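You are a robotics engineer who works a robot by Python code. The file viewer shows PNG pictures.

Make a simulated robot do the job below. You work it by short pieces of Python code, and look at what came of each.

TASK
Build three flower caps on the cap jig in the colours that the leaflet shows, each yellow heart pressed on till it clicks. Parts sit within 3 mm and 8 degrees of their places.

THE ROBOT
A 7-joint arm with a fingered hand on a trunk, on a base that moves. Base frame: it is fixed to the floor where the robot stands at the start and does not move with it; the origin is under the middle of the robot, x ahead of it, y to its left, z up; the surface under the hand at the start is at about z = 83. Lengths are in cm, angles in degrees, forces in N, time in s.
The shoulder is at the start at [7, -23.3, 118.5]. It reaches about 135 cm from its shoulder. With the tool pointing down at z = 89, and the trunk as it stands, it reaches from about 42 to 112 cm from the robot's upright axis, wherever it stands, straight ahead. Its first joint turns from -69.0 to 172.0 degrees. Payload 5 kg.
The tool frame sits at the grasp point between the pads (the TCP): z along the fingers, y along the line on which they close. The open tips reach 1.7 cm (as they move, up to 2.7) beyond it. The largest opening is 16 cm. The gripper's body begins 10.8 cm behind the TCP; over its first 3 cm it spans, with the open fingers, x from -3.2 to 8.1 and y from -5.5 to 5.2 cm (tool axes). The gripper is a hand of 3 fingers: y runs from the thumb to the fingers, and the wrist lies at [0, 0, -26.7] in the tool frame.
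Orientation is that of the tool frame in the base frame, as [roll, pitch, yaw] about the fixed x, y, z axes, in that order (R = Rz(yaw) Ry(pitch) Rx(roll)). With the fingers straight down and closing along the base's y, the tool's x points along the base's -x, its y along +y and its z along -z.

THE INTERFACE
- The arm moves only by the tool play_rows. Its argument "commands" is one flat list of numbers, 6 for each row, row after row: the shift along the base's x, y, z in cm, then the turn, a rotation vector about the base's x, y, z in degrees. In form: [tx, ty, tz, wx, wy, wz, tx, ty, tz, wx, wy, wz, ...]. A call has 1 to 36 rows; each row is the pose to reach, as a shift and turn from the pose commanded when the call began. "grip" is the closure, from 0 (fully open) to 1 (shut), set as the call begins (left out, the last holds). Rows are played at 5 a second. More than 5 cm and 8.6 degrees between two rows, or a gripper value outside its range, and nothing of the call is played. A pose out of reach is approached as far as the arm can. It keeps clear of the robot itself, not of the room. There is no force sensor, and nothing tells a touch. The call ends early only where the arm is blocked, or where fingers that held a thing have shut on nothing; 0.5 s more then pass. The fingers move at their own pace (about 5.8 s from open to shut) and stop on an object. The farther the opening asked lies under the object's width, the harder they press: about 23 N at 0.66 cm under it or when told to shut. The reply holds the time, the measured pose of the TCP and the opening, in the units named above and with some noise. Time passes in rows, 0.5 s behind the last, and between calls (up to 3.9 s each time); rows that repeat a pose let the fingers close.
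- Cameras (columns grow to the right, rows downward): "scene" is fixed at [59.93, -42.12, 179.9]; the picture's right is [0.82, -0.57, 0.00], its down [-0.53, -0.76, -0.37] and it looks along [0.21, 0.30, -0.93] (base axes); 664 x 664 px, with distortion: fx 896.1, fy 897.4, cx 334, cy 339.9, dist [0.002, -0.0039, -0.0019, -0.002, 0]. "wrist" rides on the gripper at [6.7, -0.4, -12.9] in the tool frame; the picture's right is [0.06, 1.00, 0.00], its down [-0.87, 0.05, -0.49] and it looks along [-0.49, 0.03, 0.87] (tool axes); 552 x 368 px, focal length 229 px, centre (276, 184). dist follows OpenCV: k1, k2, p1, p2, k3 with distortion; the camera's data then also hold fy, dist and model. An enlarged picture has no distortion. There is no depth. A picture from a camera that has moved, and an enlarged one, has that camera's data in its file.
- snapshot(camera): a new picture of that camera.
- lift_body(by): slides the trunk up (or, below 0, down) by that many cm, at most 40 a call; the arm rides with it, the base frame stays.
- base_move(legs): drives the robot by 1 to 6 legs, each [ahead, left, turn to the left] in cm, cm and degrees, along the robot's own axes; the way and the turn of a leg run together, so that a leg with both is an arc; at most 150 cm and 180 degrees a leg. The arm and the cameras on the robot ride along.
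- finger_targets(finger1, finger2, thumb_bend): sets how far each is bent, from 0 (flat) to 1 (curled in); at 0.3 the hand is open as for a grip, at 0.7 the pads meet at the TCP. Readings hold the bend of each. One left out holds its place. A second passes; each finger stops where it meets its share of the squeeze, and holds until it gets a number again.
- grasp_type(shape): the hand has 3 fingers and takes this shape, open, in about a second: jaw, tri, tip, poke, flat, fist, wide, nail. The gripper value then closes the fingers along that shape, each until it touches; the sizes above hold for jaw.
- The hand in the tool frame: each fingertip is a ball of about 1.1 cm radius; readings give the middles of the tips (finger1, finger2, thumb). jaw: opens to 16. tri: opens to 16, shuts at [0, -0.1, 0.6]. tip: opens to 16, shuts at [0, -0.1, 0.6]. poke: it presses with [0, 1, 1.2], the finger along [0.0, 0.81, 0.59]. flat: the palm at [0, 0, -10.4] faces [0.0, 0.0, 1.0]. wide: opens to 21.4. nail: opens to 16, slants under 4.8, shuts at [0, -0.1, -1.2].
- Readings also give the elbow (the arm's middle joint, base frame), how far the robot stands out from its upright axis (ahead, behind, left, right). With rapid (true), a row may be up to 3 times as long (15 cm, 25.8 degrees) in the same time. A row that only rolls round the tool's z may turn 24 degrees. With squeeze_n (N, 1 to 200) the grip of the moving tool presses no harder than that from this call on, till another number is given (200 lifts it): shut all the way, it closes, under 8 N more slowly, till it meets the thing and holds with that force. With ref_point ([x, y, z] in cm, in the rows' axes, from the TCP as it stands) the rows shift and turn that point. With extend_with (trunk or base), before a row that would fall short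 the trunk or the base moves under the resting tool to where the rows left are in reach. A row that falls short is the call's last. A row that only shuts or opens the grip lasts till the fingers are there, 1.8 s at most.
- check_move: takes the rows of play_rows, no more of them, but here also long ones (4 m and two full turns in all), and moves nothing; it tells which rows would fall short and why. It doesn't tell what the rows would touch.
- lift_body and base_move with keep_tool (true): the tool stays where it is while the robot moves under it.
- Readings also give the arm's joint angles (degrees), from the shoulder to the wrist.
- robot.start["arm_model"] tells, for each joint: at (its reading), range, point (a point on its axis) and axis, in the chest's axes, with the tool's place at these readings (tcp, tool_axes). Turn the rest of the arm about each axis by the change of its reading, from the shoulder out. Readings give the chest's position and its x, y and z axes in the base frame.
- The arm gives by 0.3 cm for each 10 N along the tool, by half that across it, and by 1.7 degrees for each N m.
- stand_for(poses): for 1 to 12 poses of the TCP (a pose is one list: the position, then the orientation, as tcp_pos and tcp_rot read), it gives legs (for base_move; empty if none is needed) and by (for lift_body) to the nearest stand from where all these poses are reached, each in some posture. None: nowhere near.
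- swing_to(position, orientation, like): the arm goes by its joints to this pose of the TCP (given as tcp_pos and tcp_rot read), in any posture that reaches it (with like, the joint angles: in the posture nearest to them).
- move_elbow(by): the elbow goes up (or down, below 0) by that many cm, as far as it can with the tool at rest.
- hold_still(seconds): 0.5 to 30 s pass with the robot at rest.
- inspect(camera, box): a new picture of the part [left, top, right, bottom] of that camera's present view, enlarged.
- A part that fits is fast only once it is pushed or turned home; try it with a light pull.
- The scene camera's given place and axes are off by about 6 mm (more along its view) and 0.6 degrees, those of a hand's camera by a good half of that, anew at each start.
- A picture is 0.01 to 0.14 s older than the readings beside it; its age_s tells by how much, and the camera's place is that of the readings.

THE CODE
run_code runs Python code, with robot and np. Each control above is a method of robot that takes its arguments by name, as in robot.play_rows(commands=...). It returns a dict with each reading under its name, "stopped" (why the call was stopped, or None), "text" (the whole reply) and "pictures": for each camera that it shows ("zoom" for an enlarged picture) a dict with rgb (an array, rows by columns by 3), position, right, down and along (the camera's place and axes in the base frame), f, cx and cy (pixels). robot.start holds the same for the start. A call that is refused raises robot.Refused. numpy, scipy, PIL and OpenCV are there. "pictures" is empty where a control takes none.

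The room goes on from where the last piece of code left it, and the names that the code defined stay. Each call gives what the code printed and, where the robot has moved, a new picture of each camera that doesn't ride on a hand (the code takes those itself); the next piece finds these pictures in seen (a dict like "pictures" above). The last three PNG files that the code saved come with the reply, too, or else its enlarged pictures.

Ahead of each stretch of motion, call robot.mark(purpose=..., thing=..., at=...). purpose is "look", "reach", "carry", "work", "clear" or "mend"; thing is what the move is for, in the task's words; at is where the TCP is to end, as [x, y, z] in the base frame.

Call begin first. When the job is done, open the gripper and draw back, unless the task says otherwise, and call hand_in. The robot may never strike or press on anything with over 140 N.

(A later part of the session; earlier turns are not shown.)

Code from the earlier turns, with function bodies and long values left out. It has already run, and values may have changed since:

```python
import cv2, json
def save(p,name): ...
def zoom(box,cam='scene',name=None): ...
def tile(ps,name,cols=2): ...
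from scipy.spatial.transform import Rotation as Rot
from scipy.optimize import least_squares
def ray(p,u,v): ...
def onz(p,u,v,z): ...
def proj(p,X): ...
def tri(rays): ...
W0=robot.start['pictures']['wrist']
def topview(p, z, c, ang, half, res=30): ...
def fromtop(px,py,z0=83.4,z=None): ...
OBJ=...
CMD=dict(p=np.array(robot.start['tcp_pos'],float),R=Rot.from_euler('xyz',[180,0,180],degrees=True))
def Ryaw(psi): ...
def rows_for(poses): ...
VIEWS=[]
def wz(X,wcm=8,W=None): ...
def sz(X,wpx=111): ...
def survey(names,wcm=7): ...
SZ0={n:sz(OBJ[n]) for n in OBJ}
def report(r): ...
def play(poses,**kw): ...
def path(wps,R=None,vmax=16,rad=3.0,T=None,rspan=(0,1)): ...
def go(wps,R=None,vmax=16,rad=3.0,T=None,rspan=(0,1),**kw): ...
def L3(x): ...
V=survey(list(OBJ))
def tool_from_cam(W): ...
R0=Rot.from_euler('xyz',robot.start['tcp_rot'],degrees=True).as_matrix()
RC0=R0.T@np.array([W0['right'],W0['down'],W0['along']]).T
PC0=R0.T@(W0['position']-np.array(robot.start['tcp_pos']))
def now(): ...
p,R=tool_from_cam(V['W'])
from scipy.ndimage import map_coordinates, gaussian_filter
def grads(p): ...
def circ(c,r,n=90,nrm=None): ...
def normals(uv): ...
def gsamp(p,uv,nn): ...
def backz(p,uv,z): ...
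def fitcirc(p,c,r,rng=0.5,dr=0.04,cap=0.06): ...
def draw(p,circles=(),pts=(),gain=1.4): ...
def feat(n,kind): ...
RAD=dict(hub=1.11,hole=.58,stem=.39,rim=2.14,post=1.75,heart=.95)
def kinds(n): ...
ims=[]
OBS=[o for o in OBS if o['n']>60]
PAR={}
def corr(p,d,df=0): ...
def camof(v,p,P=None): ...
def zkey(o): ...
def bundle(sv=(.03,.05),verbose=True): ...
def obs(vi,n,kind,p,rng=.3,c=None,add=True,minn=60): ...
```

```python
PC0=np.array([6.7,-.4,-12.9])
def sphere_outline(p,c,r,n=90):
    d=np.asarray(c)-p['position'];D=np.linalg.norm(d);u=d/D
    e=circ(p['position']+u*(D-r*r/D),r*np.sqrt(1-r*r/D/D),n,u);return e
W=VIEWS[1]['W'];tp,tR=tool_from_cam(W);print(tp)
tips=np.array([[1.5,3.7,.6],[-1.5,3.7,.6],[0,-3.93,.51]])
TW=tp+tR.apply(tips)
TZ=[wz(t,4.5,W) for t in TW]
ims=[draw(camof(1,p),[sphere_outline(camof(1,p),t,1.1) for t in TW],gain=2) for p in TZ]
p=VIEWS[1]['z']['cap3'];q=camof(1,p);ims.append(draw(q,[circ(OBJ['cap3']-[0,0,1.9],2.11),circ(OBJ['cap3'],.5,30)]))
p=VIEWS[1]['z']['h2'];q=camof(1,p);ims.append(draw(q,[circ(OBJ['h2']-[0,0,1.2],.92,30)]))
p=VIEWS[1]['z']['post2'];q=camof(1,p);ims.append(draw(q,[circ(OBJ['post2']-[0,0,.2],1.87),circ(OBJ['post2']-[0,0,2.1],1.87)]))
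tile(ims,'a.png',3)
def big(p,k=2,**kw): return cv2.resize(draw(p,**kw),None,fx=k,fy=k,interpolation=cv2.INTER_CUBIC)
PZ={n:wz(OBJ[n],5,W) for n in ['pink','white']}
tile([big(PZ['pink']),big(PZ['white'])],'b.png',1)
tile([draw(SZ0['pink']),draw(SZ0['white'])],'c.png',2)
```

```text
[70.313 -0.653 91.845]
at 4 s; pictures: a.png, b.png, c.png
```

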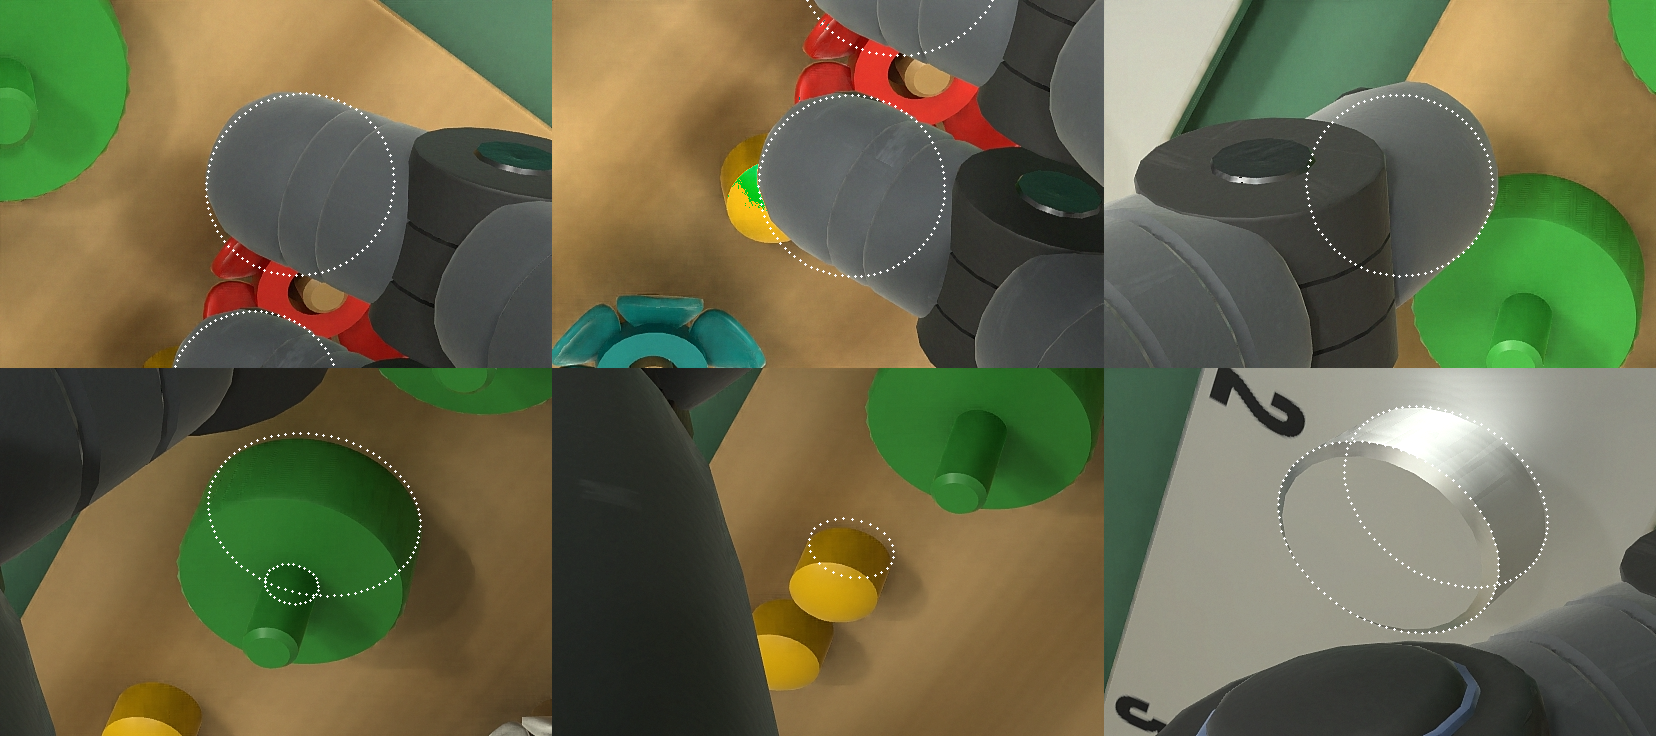

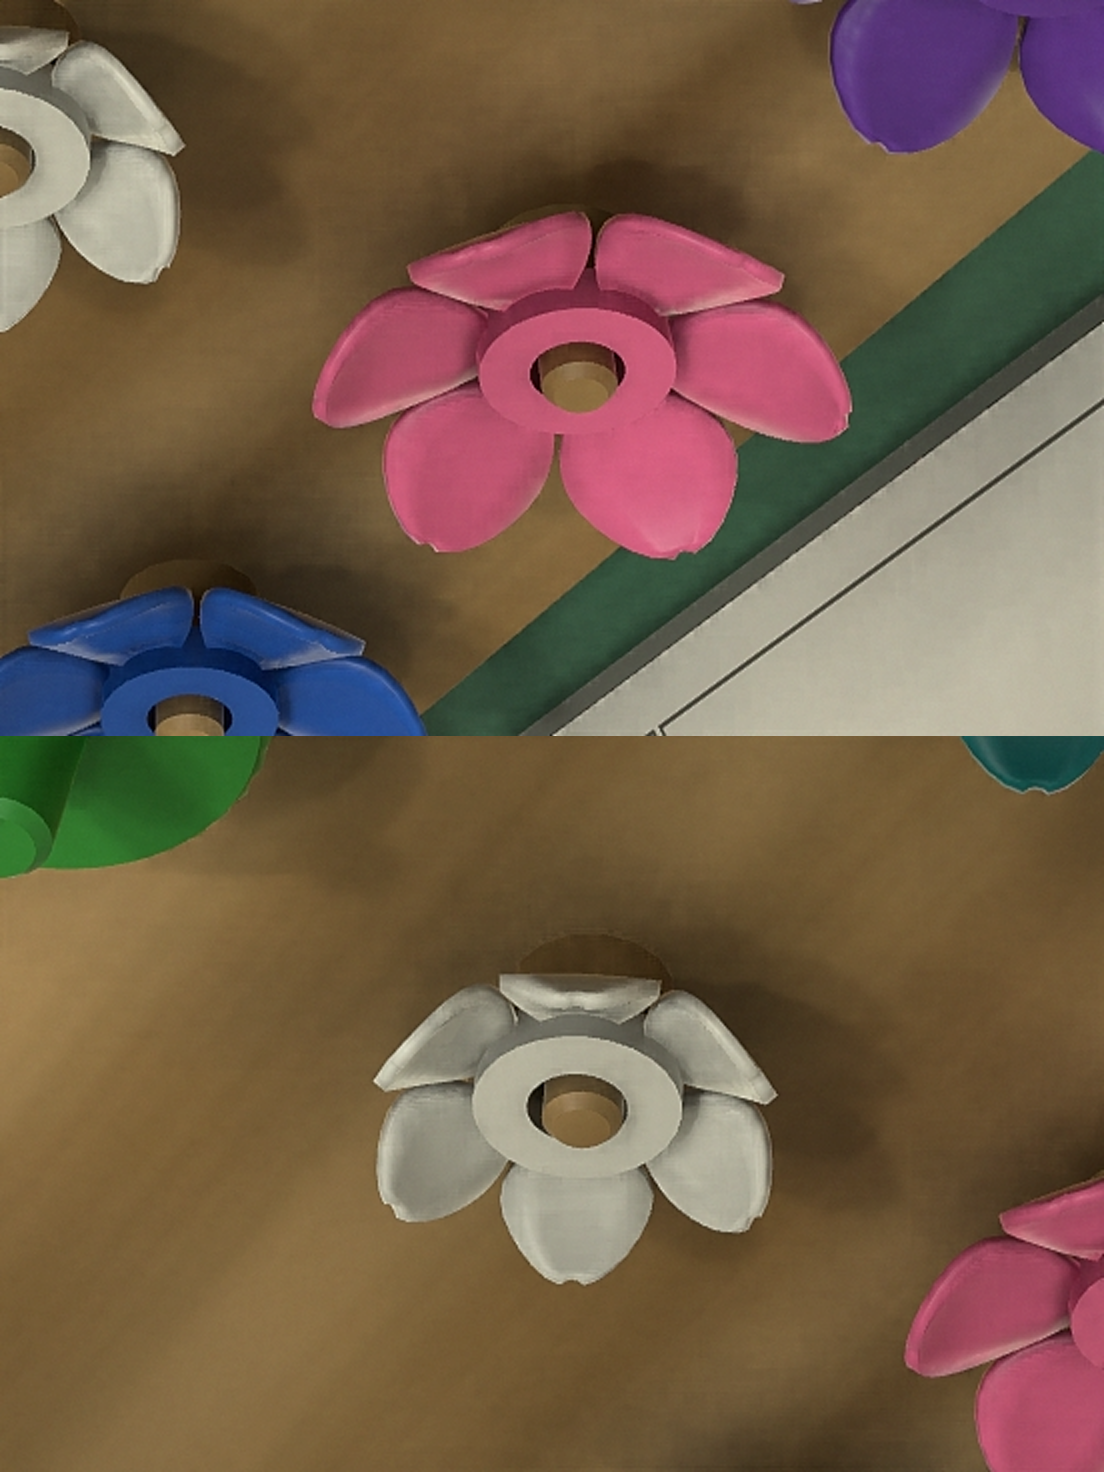

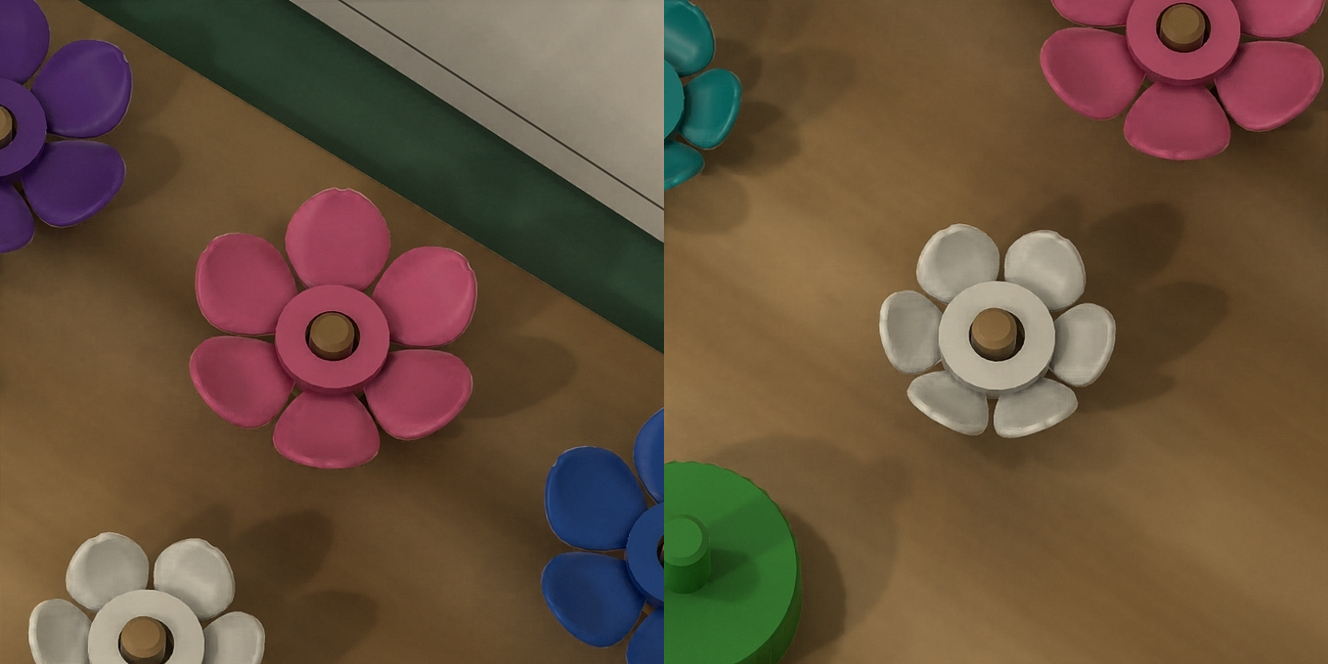

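```python
def rel(n,X):
    d=X-OBJ[n];return round(np.hypot(*d[:2]),3),round(np.degrees(np.arctan2(d[1],d[0])),1),round(d[2],3)
for n,pairs in dict(pink=[((340,188),(848,418)),((468,260),(686,553)),((470,395),(428,545)),((209,241),(712,245)),((326,463),(316,405)),((193,385),(484,244))],
   white=[((1057-664,234),(572,1281-736)),((952-664,225),(750,1224-736)),((1113-664,340),(394,1210-736)),((883-664,327),(724,1036-736)),((935-664,422),(579,1000-736)),((1043-664,426),(428,1030-736))]).items():
    for a,b in pairs:
        X,e=tri([ray(camof('s',SZ0[n]),*a),ray(camof(1,PZ[n]),b[0]/2,b[1]/2)]);print(n,rel(n,X),round(e[0],3))
X,e=tri([ray(camof('s',SZ0['pink']),250,335),ray(camof(1,PZ['pink']),594/2,235/2)]);print('notch',rel('pink',X),e)
for n in ['pink','white']:
    f=fitcirc(camof(1,PZ[n]),OBJ[n],.53,.06,.1);print('hole',f['c']-OBJ[n],f['r'],f['n'])
q=camof(1,VIEWS[1]['z']['cap3'])
for dz in (1.6,1.7,1.8):
    f=fitcirc(q,OBJ['cap3']-[0,0,dz],2.1,.2,.01);print(dz,f['c']-OBJ['cap3'],f['r'],f['n'])
f=fitcirc(q,OBJ['cap3']+[0,0,1.62],.49,.05,.05);print('stem outer',f['c']-OBJ['cap3'],f['r'],f['n'])
f=fitcirc(camof('s',SZ0['cap3']),OBJ['cap3']+[0,0,1.62],.49,.05,.05);print('stem outer',f['c']-OBJ['cap3'],f['r'],f['n'])
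q=camof(1,VIEWS[1]['z']['h2'])
for dz in (.9,1.0,1.1):
    f=fitcirc(q,OBJ['h2']-[0,0,dz],.92,.2,.01);print(dz,f['c']-OBJ['h2'],f['r'],f['n'])
tile([draw(zoom([440,215,485,260]),gain=1.8),draw(zoom([388,172,433,217]),gain=1.8)],'a.png')
```

```text
pink (np.float64(2.946), np.float64(51.9), np.float64(0.483)) 0.009
pink (np.float64(2.941), np.float64(-7.3), np.float64(0.492)) 0.051
pink (np.float64(2.984), np.float64(-65.9), np.float64(0.43)) 0.116
pink (np.float64(2.88), np.float64(113.1), np.float64(0.398)) 0.28
pink (np.float64(2.921), np.float64(-129.0), np.float64(0.521)) 0.023
pink (np.float64(2.965), np.float64(168.7), np.float64(0.39)) 0.033
white (np.float64(1.024), np.float64(2.2), np.float64(1.885)) 0.684
white (np.float64(1.872), np.float64(81.0), np.float64(1.913)) 0.217
white (np.float64(2.124), np.float64(-70.0), np.float64(0.526)) 0.965
white (np.float64(2.085), np.float64(119.5), np.float64(0.175)) 0.81
white (np.float64(1.076), np.float64(-179.1), np.float64(-1.148)) 0.717
white (np.float64(1.743), np.float64(-98.5), np.float64(-1.505)) 0.306
notch (np.float64(1.597), np.float64(137.5), np.float64(-0.539)) [np.float64(0.04519294781482169), np.float64(0.045192947814813464)]
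hole [0.006 0.    0.   ] 0.5307917491541896 92
hole [ 0.008 -0.001  0.   ] 0.532123501727734 100
1.6 [-0.035  0.052 -1.6  ] 2.157503536831647 73
1.7 [ 0.013 -0.022 -1.7  ] 2.164130570011286 73
1.8 [ 0.061 -0.1   -1.8  ] 2.171889512406112 76
stem outer [-0.001  0.006  1.62 ] 0.4982591173059885 109
stem outer [-0.001 -0.002  1.62 ] 0.5005026370122617 115
0.9 [-0.032  0.087 -0.9  ] 0.8852736586948542 83
1.0 [ 0.027 -0.019 -1.   ] 0.8878336579601224 81
1.1 [ 0.091 -0.137 -1.1  ] 0.8999647433360539 75
at 4 s; pictures: a.png
```

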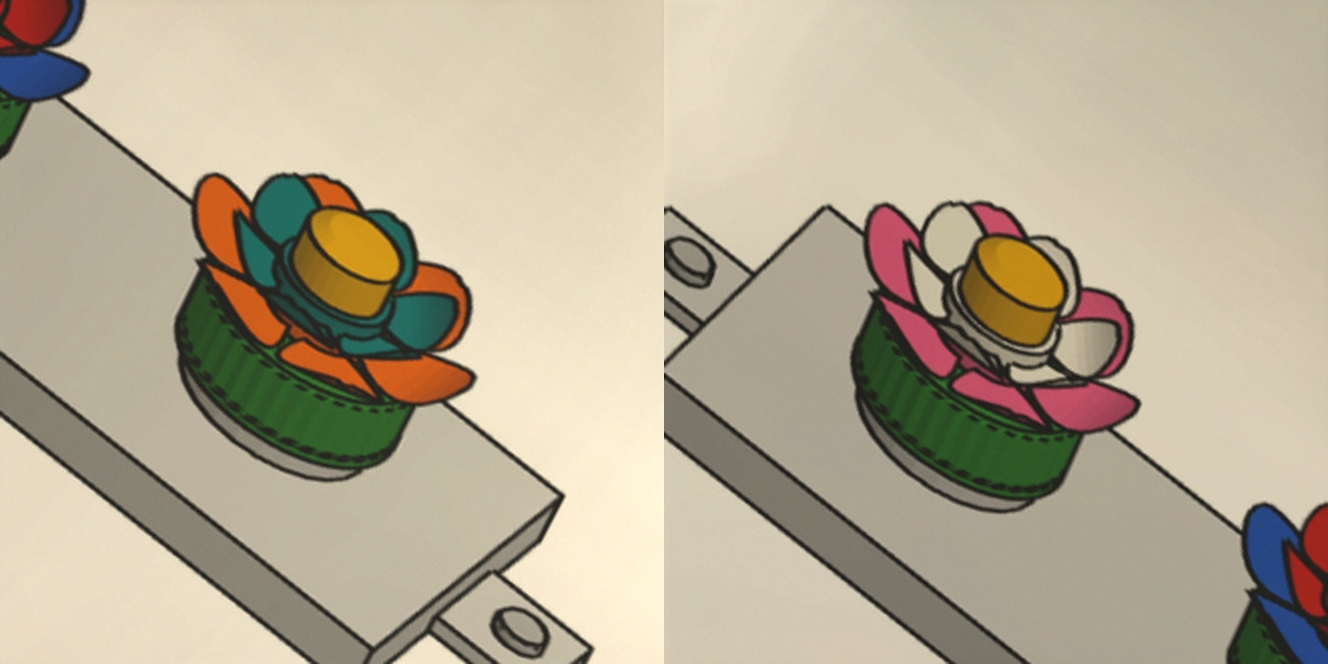

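```python
for a,b in [((1057-664,234),(750,1224-736)),((952-664,225),(724,1036-736)),((1113-664,340),(572,1281-736)),((1043-664,426),(394,1210-736)),((883-664,327),(579,1000-736))]:
    X,e=tri([ray(camof('s',SZ0['white']),*a),ray(camof(1,PZ['white']),b[0]/2,b[1]/2)]);print(L3(rel('white',X)),round(e[0],3))
RG=Ryaw(-39.5)
def off():
    p,R=now();return p-CMD['p']
OFF=off()
def tcp_for(c,yo,z,R=RG,xo=0):
    t=np.array(c,float)-R.apply([xo,yo,0]);t[2]=z;return t
T=tcp_for(OBJ['cap1'],.12,85.55)
robot.mark(purpose='reach',thing='green cap 1',at=L3(T))
r=go([T-OFF+[0,0,3],T-OFF],vmax=7,grip=0.706)
now()
V=survey(['cap1','cap2','cap3','post1','post2','teal','white','pink','red'],6)
save(V['W'],'a.png');tile(list(V['z'].values()),'b.png',3)
```

```text
[2.13, 23.4, 0.59] 0.019
[2.1, 82.6, 0.13] 0.327
[2.2, -40.0, 0.42] 0.048
[2.15, -101.5, 0.53] 0.041
[2.13, 142.5, 0.37] 0.088
now [70.313 -0.653 91.845] err [-0.163  0.257  0.445] [-0.135 -0.262  0.002]
t 6.2 stopped None tcp [69.95, -0.23, 85.52] err [-0.177  0.143  0.415] roterr [ 0.232 -0.191  0.1  ] 
 open 4.66 bend [0.59, 0.59, 0.58] tips [[1.53, 3.27, 0.66], [-1.47, 3.31, 0.54], [0.0, -3.61, 0.49]] 
 q [112.5, 19.0, -116.1, 108.7, -65.9, 13.9, 127.4] elbow [57.62, -38.13, 137.67] chest [0.43, -0.28, 118.49]
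now [70.127 -0.142 85.649] err [-0.     0.232  0.544] [ 0.251 -0.264  0.052]
at 6 s; pictures: scene, a.png, b.png
```

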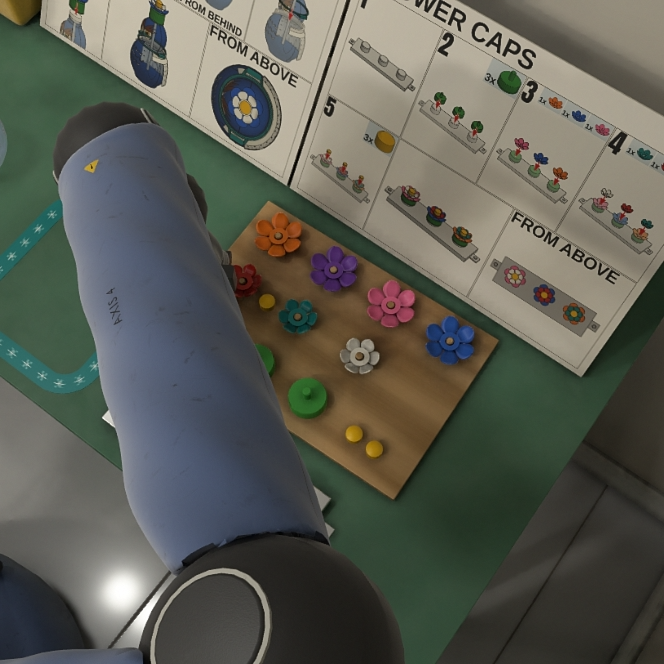

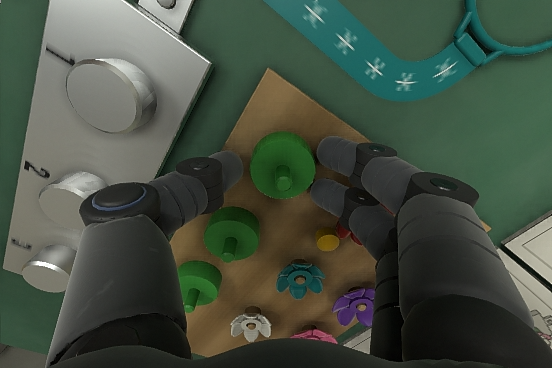

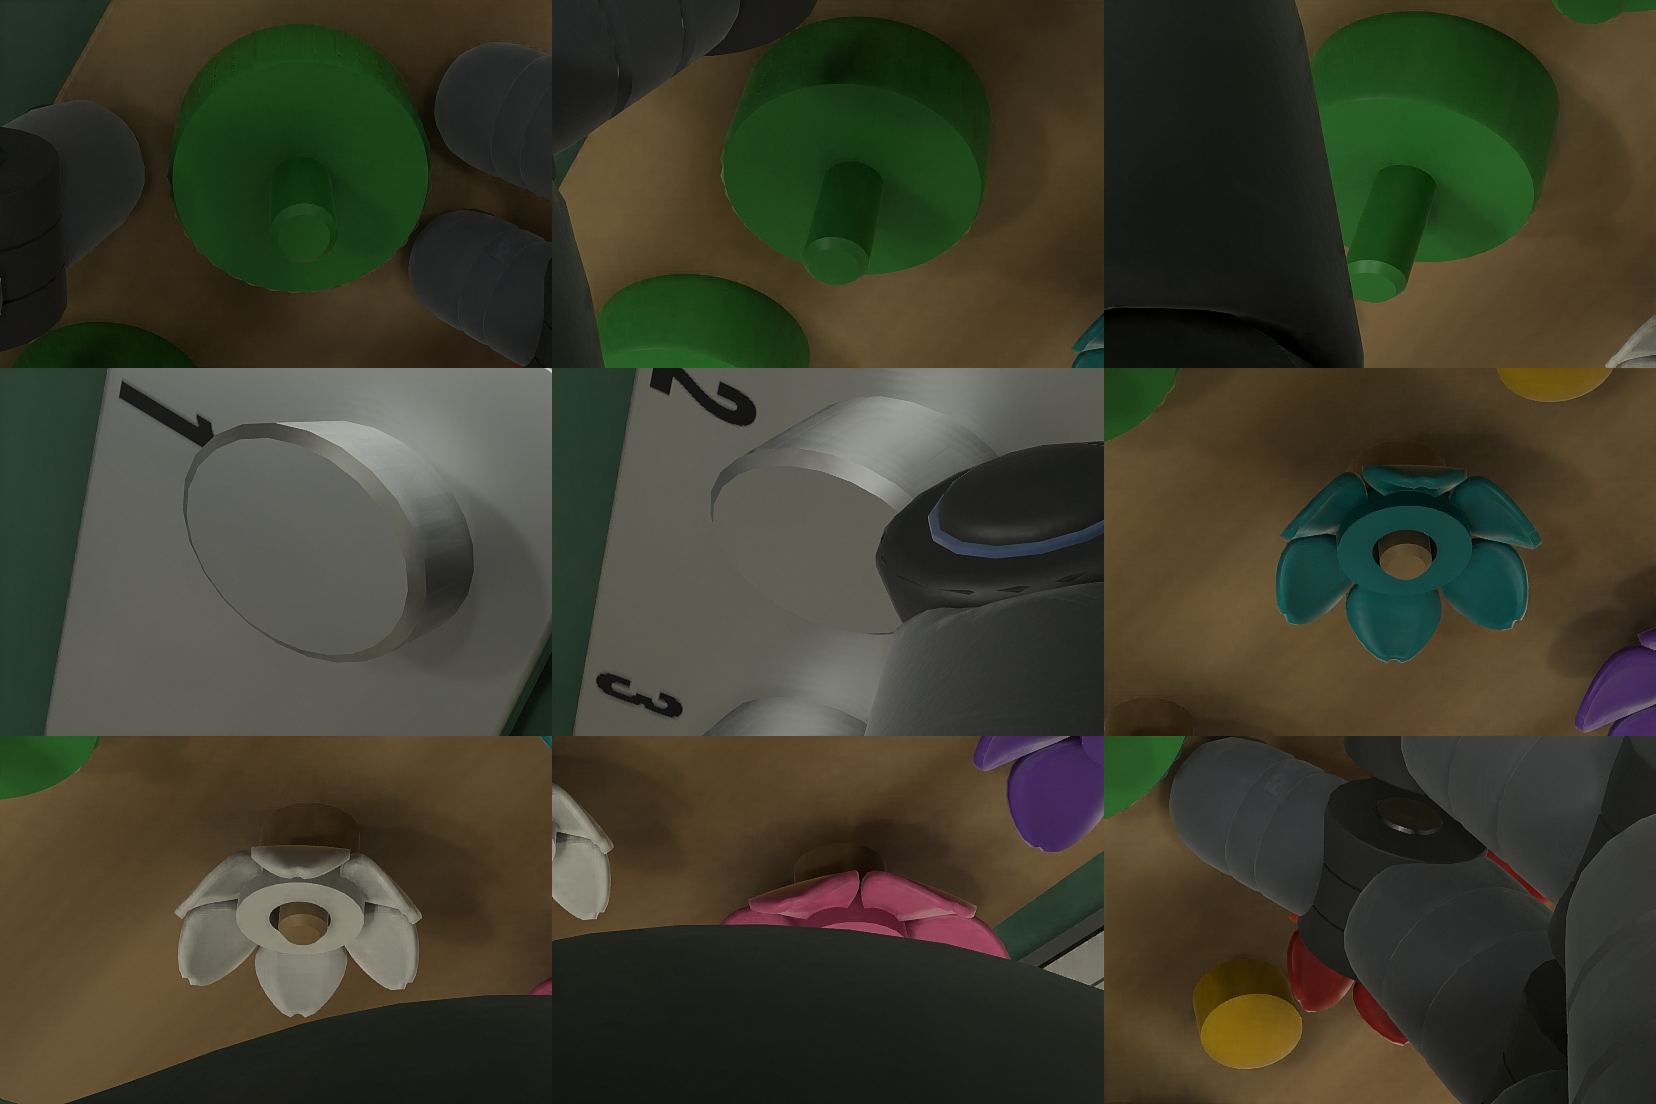

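```python
def feat(n,kind):
    c=OBJ[n].copy()
    if kind=='stem' and '@' not in n: c[2]+=PAR[('z','stem')][0]-PAR[('z','rim')][0]
    return c
V['z']['h1']=wz(OBJ['h1'],5);V['z']['post3']=wz(OBJ['post3'],6);V['z']['purple']=wz(OBJ['purple'],5)
for n in ['cap1','cap2','cap3','post1','post3','teal','white','h1','purple']:
    for k in kinds(n): obs(2,n,k,V['z'][n],.35)
bundle(sv=(.08,.15))
```

```text
2 cap1 stem [70.135  0.075 86.975] 0.377 119
2 cap1 rim [70.136  0.068 85.24 ] 2.082 100
2 cap2 stem [72.729 -6.629 86.975] 0.376 104
2 cap2 rim [72.726 -6.633 85.24 ] 2.077 100
2 cap3 stem [ 75.318 -13.328  86.975] 0.374 83
2 cap3 rim [ 75.278 -13.362  85.24 ] 2.116 54
2 post1 post [60.908 -4.931 85.994] 1.675 93
2 post3 post [ 66.437 -20.991  85.994] 1.67 101
2 teal hub [79.723 -4.783 85.088] 1.098 117
2 white hub [ 82.784 -12.779  85.088] 1.098 114
2 h1 heart [78.006 -0.85  84.539] 0.92 117
2 purple hub [86.511 -2.15  85.089] 1.098 113
wrist [-0.306  0.077  0.039 -0.013  0.069  0.062] +- [0.151 0.193 0.264 0.096 0.147 0.219]
scene [-0.495 -0.278  0.426  0.503 -0.221 -0.498] +- [0.278 0.249 0.55  0.082 0.121 0.235]
fw [0.001] +- [0.002]
fs [-0.] +- [0.004]
('xy', 'orange') [83.694  5.182] +- [0.214 0.206]
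('z', 'hub') [85.057] +- [0.318]
('r', 'hub') [1.102] +- [0.005]
('xy', 'purple') [86.586 -2.291] +- [0.225 0.218]
('xy', 'pink') [89.488 -9.778] +- [0.241 0.237]
('xy', 'blue') [ 92.369 -17.246] +- [0.26 0.26]
('xy', 'red') [76.817  2.427] +- [0.189 0.184]
('z', 'hubS') [85.059] +- [0.318]
('xy', 'teal') [79.764 -4.929] +- [0.201 0.198]
('xy', 'white') [ 82.841 -12.959] +- [0.22 0.22]
('xy', 'h1') [78.038 -0.983] +- [0.194 0.19 ]
('z', 'heart') [84.51] +- [0.319]
('r', 'heart') [0.921] +- [0.005]
('xy', 'h2') [ 77.263 -19.864] +- [0.212 0.22 ]
('xy', 'h3') [ 78.087 -22.531] +- [0.22  0.229]
('xy', 'cap2') [72.745 -6.782] +- [0.18  0.181]
('z', 'stem') [86.949] +- [0.314]
('r', 'stem') [0.379] +- [0.002]
('z', 'rim') [85.212] +- [0.317]
('r', 'rim') [2.088] +- [0.01]
('xy', 'cap3') [ 75.345 -13.505] +- [0.196 0.199]
('xy', 'post2') [ 63.67  -13.106] +- [0.165 0.172]
('z', 'post') [85.973] +- [0.316]
('r', 'post') [1.675] +- [0.008]
('xy', 'post3') [ 66.435 -21.168] +- [0.188 0.198]
('v', 0) [-0.012  0.039 -0.024 -0.026  0.054  0.033] +- [0.075 0.074 0.072 0.088 0.089 0.087]
('xy', 'cap1') [70.145 -0.055] +- [0.168 0.167]
('xy', 'post1') [60.903 -5.055] +- [0.149 0.152]
('v', 1) [ 0.061 -0.005  0.033  0.066 -0.024 -0.031] +- [0.055 0.053 0.051 0.085 0.086 0.086]
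('v', 2) [-0.071 -0.028 -0.007 -0.043 -0.012  0.014] +- [0.055 0.057 0.061 0.085 0.087 0.086]
bad [] median 0.32099172755650995
at 6 s; pictures: 111_zoom.png, 113_zoom.png, 115_zoom.png
```

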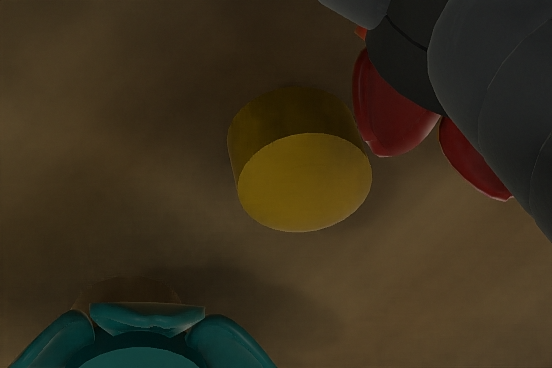

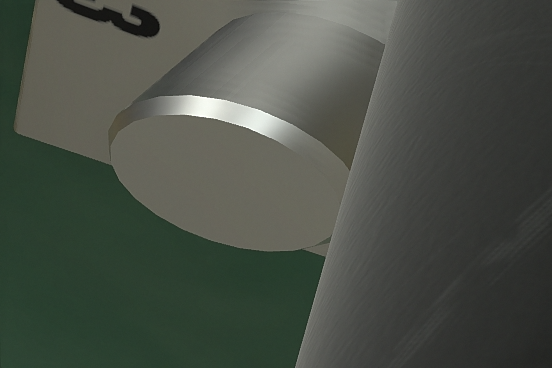

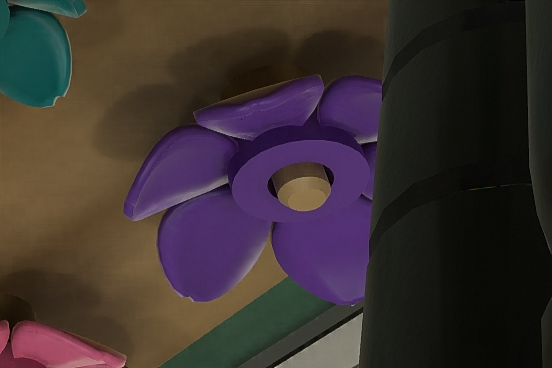

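```python
STATIC=['orange','purple','pink','blue','red','teal','white','h1','h2','h3','cap2','cap3','post1','post2','post3']
def solve_view(vi,os_,sv=(.1,.15)):
    def res(d):
        out=[d/np.array([sv[0]]*3+[sv[1]]*3)]
        for o in os_:
            q=corr(o['p'],PAR['wrist']+d,PAR['fw'][0]);c=feat(o['name'],o['kind']);X=backz(q,o['E'][::2],c[2]);sc=q['f']/np.linalg.norm(c-q['position'])
            e=(np.linalg.norm(X[:,:2]-c[:2],axis=1)-RAD[o['kind']])*sc;o['rms']=np.sqrt(np.mean(e**2));out.append(e/1.5)
        return np.concatenate(out)
    s=least_squares(res,np.zeros(6),loss='soft_l1');res(s.x);PAR[('v',vi)]=s.x;return s.x
def toolpose(vi): return tool_from_cam(corr(VIEWS[vi]['W'],PAR.get(('v',vi),np.zeros(6))))
def localize(names=None,minn=72):
    global OFF
    V=survey(names or STATIC,5.5);vi=len(VIEWS)-1;os_=[]
    for n,p in V['z'].items():
        for k in kinds(n):
            grads(p);f=fitcirc(camof(vi,p),feat(n,k),RAD[k],.35,dr=.015)
            if f and f['n']>=minn and abs(f['r']/RAD[k]-1)<.035: f.update(v=vi,name=n,kind=k,p=p);os_.append(f)
        p.pop('_g',None)
    while True:
        d=solve_view(vi,os_)
        if not os_: break
        w=int(np.argmax([o['rms'] for o in os_]))
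        if os_[w]['rms']<1.3: break
        print(' drop',os_[w]['name'],os_[w]['kind'],round(os_[w]['rms'],1));os_.pop(w)
    OBS.extend(os_)
    p,R=toolpose(vi);OFF=p-CMD['p']
    print('view',vi,'d',d,[(o['name'],o['kind'],round(float(o['rms']),1)) for o in os_]);print(' tool',p,'OFF',OFF,'rot',(R*CMD['R'].inv()).as_rotvec(degrees=True))
    return vi
def locate(q,c,r,rng=.4,dr=.04):
    # circle of known radius -> 3D centre (depth from size)
    f=fitcirc(q,c,r,rng,dr)
    if f is None: return None,None
    return q['position']+(f['c']-q['position'])*r/f['r'],f
for v in range(3):
    p,R=toolpose(v);print(p-VIEWS[v]['cmd']['p'],(R*VIEWS[v]['cmd']['R'].inv()).as_rotvec(degrees=True))
p2,R2=toolpose(2);OFF=p2-CMD['p'];print('cap in tool',R2.inv().apply(OBJ['cap1']-p2))
def grip(g,n=1,**kw): return play([(CMD['p'].copy(),CMD['R'])]*n,grip=g,**kw)
r=grip(1,squeeze_n=10)
vi=localize();tp,tR=toolpose(vi)
p=wz(OBJ['cap1'],6);q=camof(vi,p)
a,fa=locate(q,OBJ['cap1'],RAD['rim']);b,fb=locate(q,feat('cap1','stem'),RAD['stem'])
print(a,fa['c'],fa['n'],b,fb['c'],fb['n'],'in tool',tR.inv().apply(fa['c']-tp))
tile([draw(p,pts=np.r_[fa['E'],fb['E']]),VIEWS[vi]['W']],'a.png')
```

```text
[-0.043  0.106  0.194] [ 0.164 -0.022 -0.002]
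[-0.133  0.302  0.406] [-0.126 -0.187  0.017]
[-0.058  0.182  0.54 ] [ 0.223 -0.297  0.034]
cap in tool [0.028 0.15  0.434]
t 7.5 stopped None tcp [69.99, -0.24, 85.49] err [-0.137  0.133  0.385] roterr [ 0.014 -0.141  0.1  ] 
 open 3.62 bend [0.62, 0.62, 0.61] tips [[1.5, 2.81, 0.7], [-1.44, 2.6, 0.59], [-0.08, -2.98, 0.37]] 
 q [112.5, 18.8, -116.1, 108.5, -66.0, 14.1, 127.3] elbow [57.94, -38.02, 137.68] chest [0.46, -0.27, 118.47]
view 3 d [ 0.017  0.108 -0.005  0.006 -0.101  0.049] [('purple', 'hub', 0.4), ('teal', 'hub', 0.4), ('white', 'hub', 0.3), ('h1', 'heart', 0.4), ('cap2', 'stem', 0.4), ('cap2', 'rim', 0.5), ('cap3', 'rim', 1.0), ('post1', 'post', 0.3), ('post2', 'post', 0.4), ('post3', 'post', 0.3)]
 tool [70.117 -0.197 85.612] OFF [-0.01   0.176  0.507] rot [ 0.014 -0.16   0.029]
[70.109 -0.14  85.203] [70.105 -0.137 85.212] 95 [70.121 -0.118 86.958] [70.125 -0.121 86.949] 116 in tool [0.048 0.038 0.4  ]
at 8 s; pictures: scene, a.png
```

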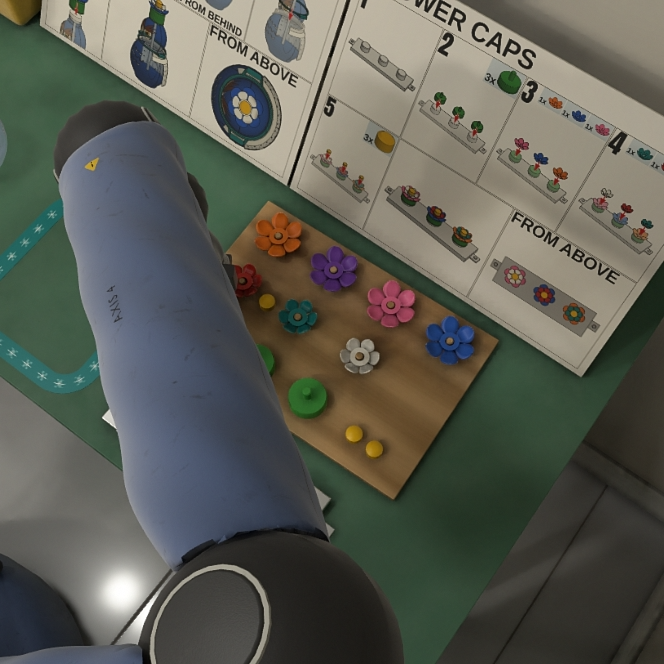

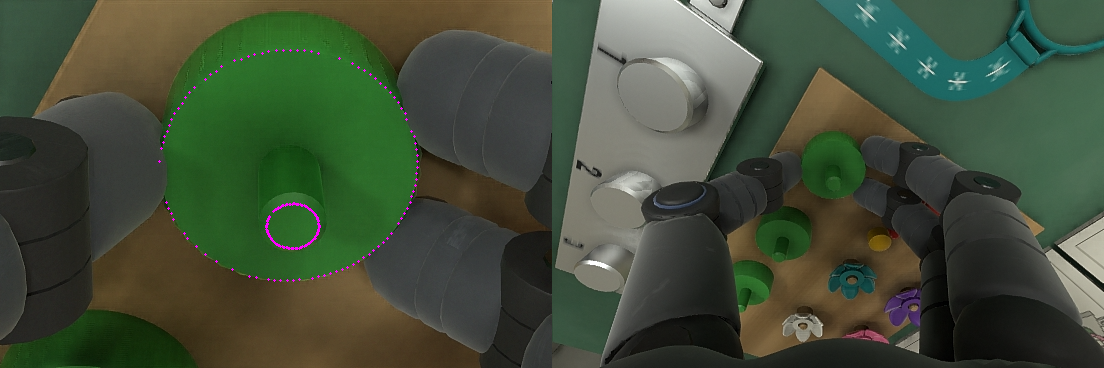

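```python
def carry(c_from,c_to,zlift,R=None,vmax=14,rad=2.0,**kw):
    # shifts the held thing's point from c_from to c_to, via height zlift (of that point)
    R=CMD['R'] if R is None else R
    tp=CMD['p']+OFF;o=(R*CMD['R'].inv()).apply(np.array(c_from)-tp)
    end=np.array(c_to)-o-OFF
    a=CMD['p']+[0,0,zlift-c_from[2]];b=end+[0,0,zlift-c_to[2]]
    return go([a,b,end],R,vmax=vmax,rad=rad,**kw)
def heldcap(vi,guess_tool=(0.05,0.04,0.4)):
    tp,tR=toolpose(vi);c=tp+tR.apply(guess_tool)
    p=wz(c,6);q=camof(vi,p)
    a,fa=locate(q,c,RAD['rim'])
    fb=fitcirc(q,a+[0,0,1.737],RAD['stem'],.3,.03)
    print('rim',a,fa['n'],'stem-rim',fb['c']-a,fb['r'],fb['n'],'in tool',tR.inv().apply(a-tp))
    return a,fb['c'],q,np.r_[fa['E'],fb['E']]
robot.mark(purpose='carry',thing='green cap 1',at=L3(OBJ['post1']+[0,0,.6]))
r=carry(fa['c'],OBJ['post1']+[0,0,2.15],89.6)
vi=localize()
a,b,q,E=heldcap(vi)
bot=a-(b-a)*1.68/1.737;print('bottom - post',bot-OBJ['post1'])
tile([draw(q,[circ(OBJ['post1']-[0,0,2.1],1.87)],pts=E),VIEWS[vi]['W']],'a.png')
```

```text
t 9.7 stopped None tcp [60.66, -5.14, 88.29] err [-0.265  0.151  0.274] roterr [ 0.014 -0.141  0.1  ] 
 open 3.61 bend [0.62, 0.62, 0.61] tips [[1.5, 2.81, 0.7], [-1.44, 2.6, 0.59], [-0.08, -2.98, 0.37]] 
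 q [115.8, 25.6, -114.3, 123.6, -67.2, 12.3, 135.0] elbow [54.72, -44.36, 139.64] chest [0.46, -0.29, 118.4]
view 4 d [ 0.118 -0.015 -0.028 -0.052  0.037 -0.042] [('white', 'hub', 0.3), ('h2', 'heart', 0.5), ('h3', 'heart', 0.7), ('cap2', 'stem', 0.4), ('cap2', 'rim', 0.4), ('cap3', 'stem', 0.4), ('cap3', 'rim', 0.5), ('post2', 'post', 0.4)]
 tool [60.724 -5.048 88.223] OFF [-0.201  0.243  0.206] rot [-0.032 -0.14   0.013]
rim [60.723 -4.986 87.816] 99 stem-rim [0.016 0.025 1.737] 0.38055215332351655 114 in tool [0.041 0.047 0.406]
bottom - post [-0.196  0.045  0.163]
at 10 s; pictures: scene, a.png
```

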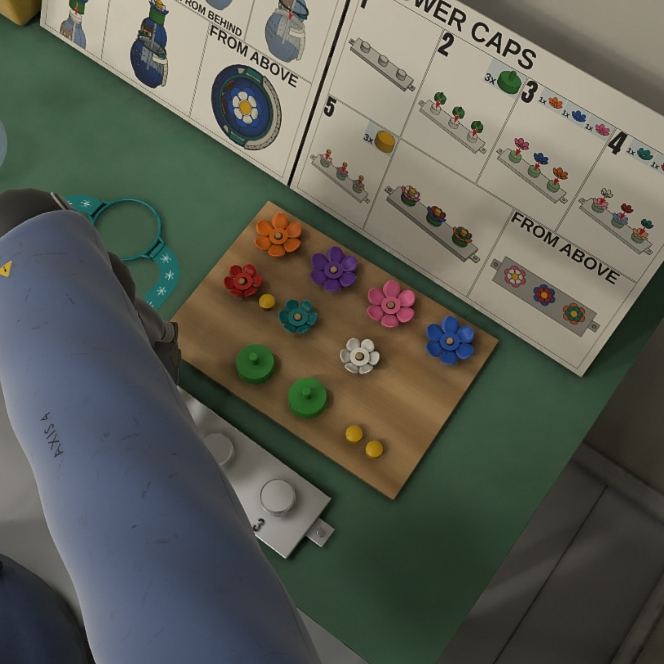

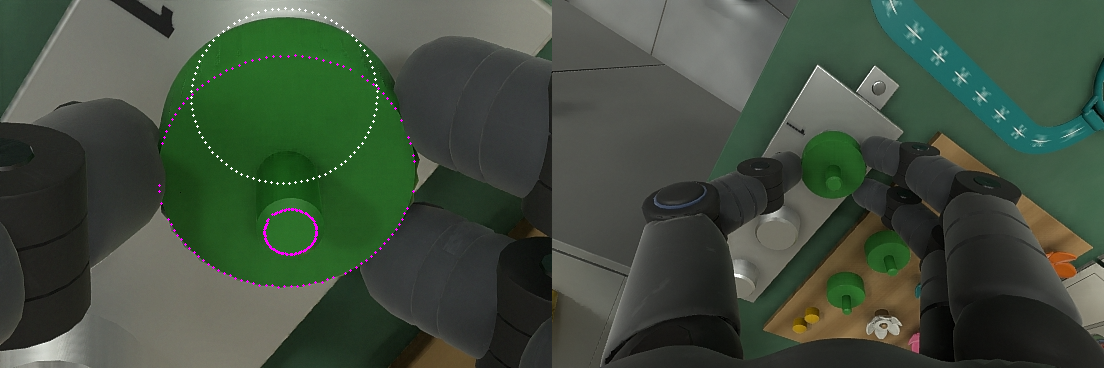

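```python
d=OBJ['post1']-bot;d[2]=0
r=go([CMD['p']+d],vmax=2)
vi=localize()
a,b,q,E=heldcap(vi)
bot=a-(b-a)*1.68/1.737;print('bottom - post',bot-OBJ['post1'])
tile([draw(q,[circ(OBJ['post1']-[0,0,2.1],1.87)],pts=E),VIEWS[vi]['W']],'a.png')
```

```text
t 10.4 stopped None tcp [61.01, -5.14, 88.22] err [-0.111  0.196  0.204] roterr [ 0.077 -0.064  0.1  ] 
 open 3.61 bend [0.62, 0.62, 0.61] tips [[1.5, 2.81, 0.7], [-1.44, 2.6, 0.59], [-0.08, -2.98, 0.37]] 
 q [115.8, 25.6, -114.3, 123.2, -67.2, 12.4, 134.7] elbow [54.72, -44.36, 139.64] chest [0.45, -0.3, 118.4]
view 5 d [ 0.097  0.025 -0.085  0.038  0.062 -0.022] [('white', 'hub', 0.4), ('h2', 'heart', 0.5), ('h3', 'heart', 0.9), ('cap2', 'stem', 0.4), ('cap2', 'rim', 0.4), ('cap3', 'stem', 0.5), ('cap3', 'rim', 0.6), ('post2', 'post', 0.4)]
 tool [60.979 -5.063 88.227] OFF [-0.142  0.273  0.211] rot [-0.011 -0.099  0.017]
rim [60.977 -4.998 87.824] 95 stem-rim [0.018 0.023 1.737] 0.38045340698819075 118 in tool [0.043 0.048 0.403]
bottom - post [0.056 0.034 0.171]
at 10 s; pictures: scene, a.png
```

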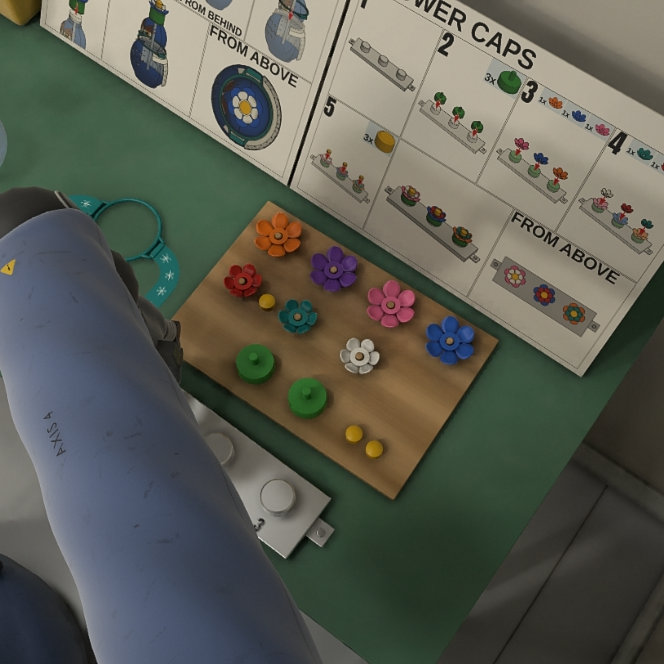

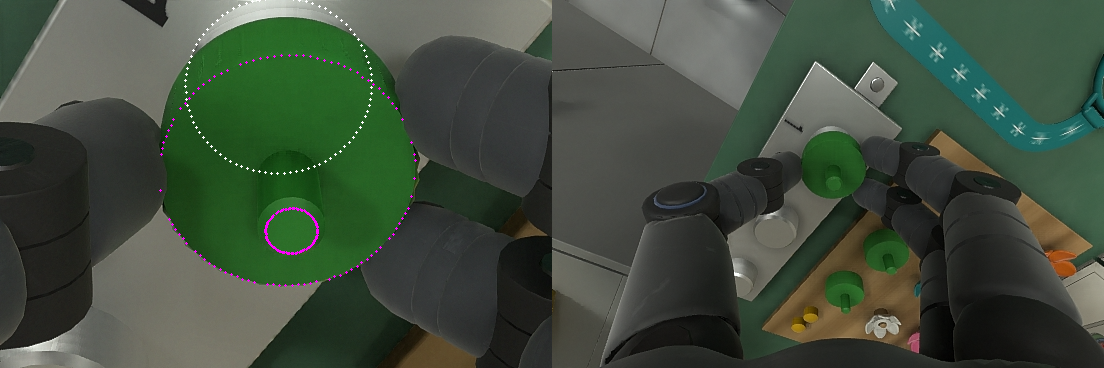

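```python
d=OBJ['post1']-bot;d[2]=0
r=go([CMD['p']+d+[0,0,-.2],CMD['p']+d+[0,0,-1.62]],vmax=2.5)
vi=localize()
a,b,q,E=heldcap(vi)
print('top - post',a-OBJ['post1'])
tile([draw(q,[circ(OBJ['post1']-[0,0,2.1],1.87)],pts=E),VIEWS[vi]['W']],'a.png')
```

```text
t 11.7 stopped None tcp [60.77, -5.15, 86.73] err [-0.295  0.22   0.334] roterr [ 0.014 -0.141  0.1  ] 
 open 3.51 bend [0.61, 0.62, 0.61] tips [[1.5, 2.81, 0.7], [-1.44, 2.6, 0.59], [0.01, -2.91, 0.38]] 
 q [114.5, 25.5, -114.7, 123.3, -67.0, 10.9, 134.7] elbow [55.12, -44.29, 138.46] chest [0.47, -0.3, 118.39]
view 6 d [ 0.174  0.094 -0.059  0.027  0.029  0.002] [('white', 'hub', 0.3), ('h2', 'heart', 0.4), ('h3', 'heart', 0.9), ('cap2', 'stem', 0.4), ('cap2', 'rim', 0.4), ('cap3', 'stem', 0.4), ('cap3', 'rim', 0.6), ('post2', 'post', 0.3)]
 tool [60.868 -5.111 86.733] OFF [-0.196  0.259  0.337] rot [-0.032 -0.136 -0.011]
rim [60.515 -4.765 86.528] 52 stem-rim [-0.243  0.224  1.737] 0.37779751725136523 64 in tool [0.494 0.042 0.204]
top - post [-0.389  0.29   0.555]
at 12 s; pictures: scene, a.png
```

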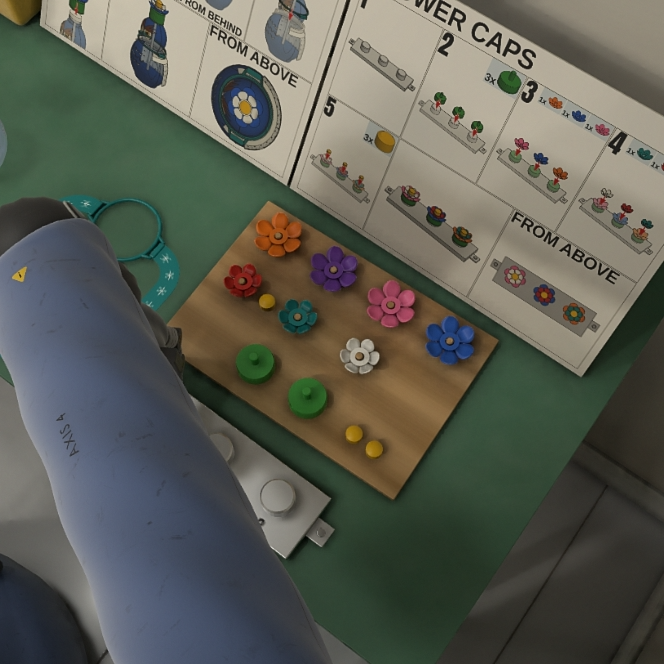

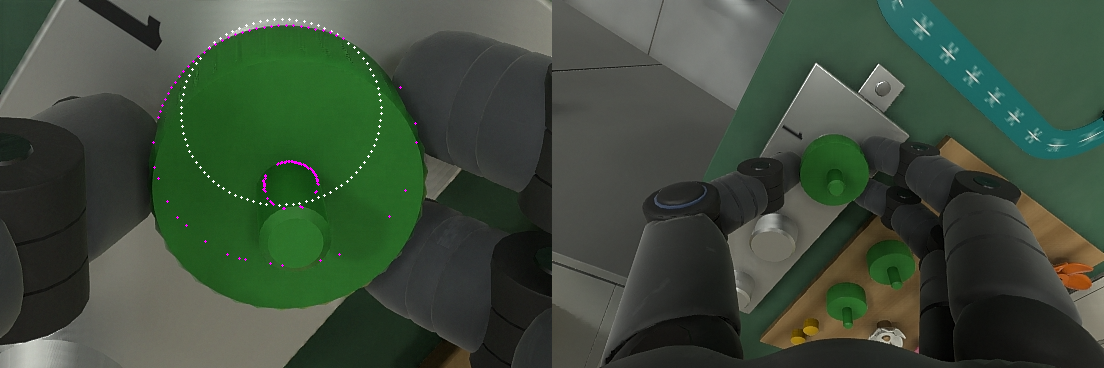

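```python
def fitcap(q,c,zs,rng=.3):
    best=None
    for z in zs:
        c0=np.array([c[0],c[1],z]);f=fitcirc(q,c0,RAD['rim'],rng,.01)
        if f is None: continue
        a=q['position']+(f['c']-q['position'])*RAD['rim']/f['r']
        g=fitcirc(q,a+[0,0,1.737],RAD['stem'],.25,.02)
        if g and (best is None or f['n']+g['n']>best[0]): best=(f['n']+g['n'],a,g['c'],np.r_[f['E'],g['E']],f['n'],g['n'],g['r'])
    return best
B=fitcap(q,OBJ['post1'],np.arange(86.2,87.9,.2));print(B[1],B[1]-OBJ['post1'],B[2]-B[1],B[4:])
tp,tR=toolpose(vi);print('in tool',tR.inv().apply(B[1]-tp))
p2=wz(OBJ['post1']+[-1.2,1,0],3)
tile([big(q,pts=B[3],gain=2.2),big(p2,gain=2.2)],'a.png',1)
save(sz(OBJ['post1']),'b.png')
```

```text
[60.701 -4.87  87.495] [-0.203  0.185  1.522] [-0.108  0.147  1.737] (70, 116, np.float64(0.37703955240008713))
in tool [ 0.281  0.08  -0.763]
at 12 s; pictures: a.png, b.png
```

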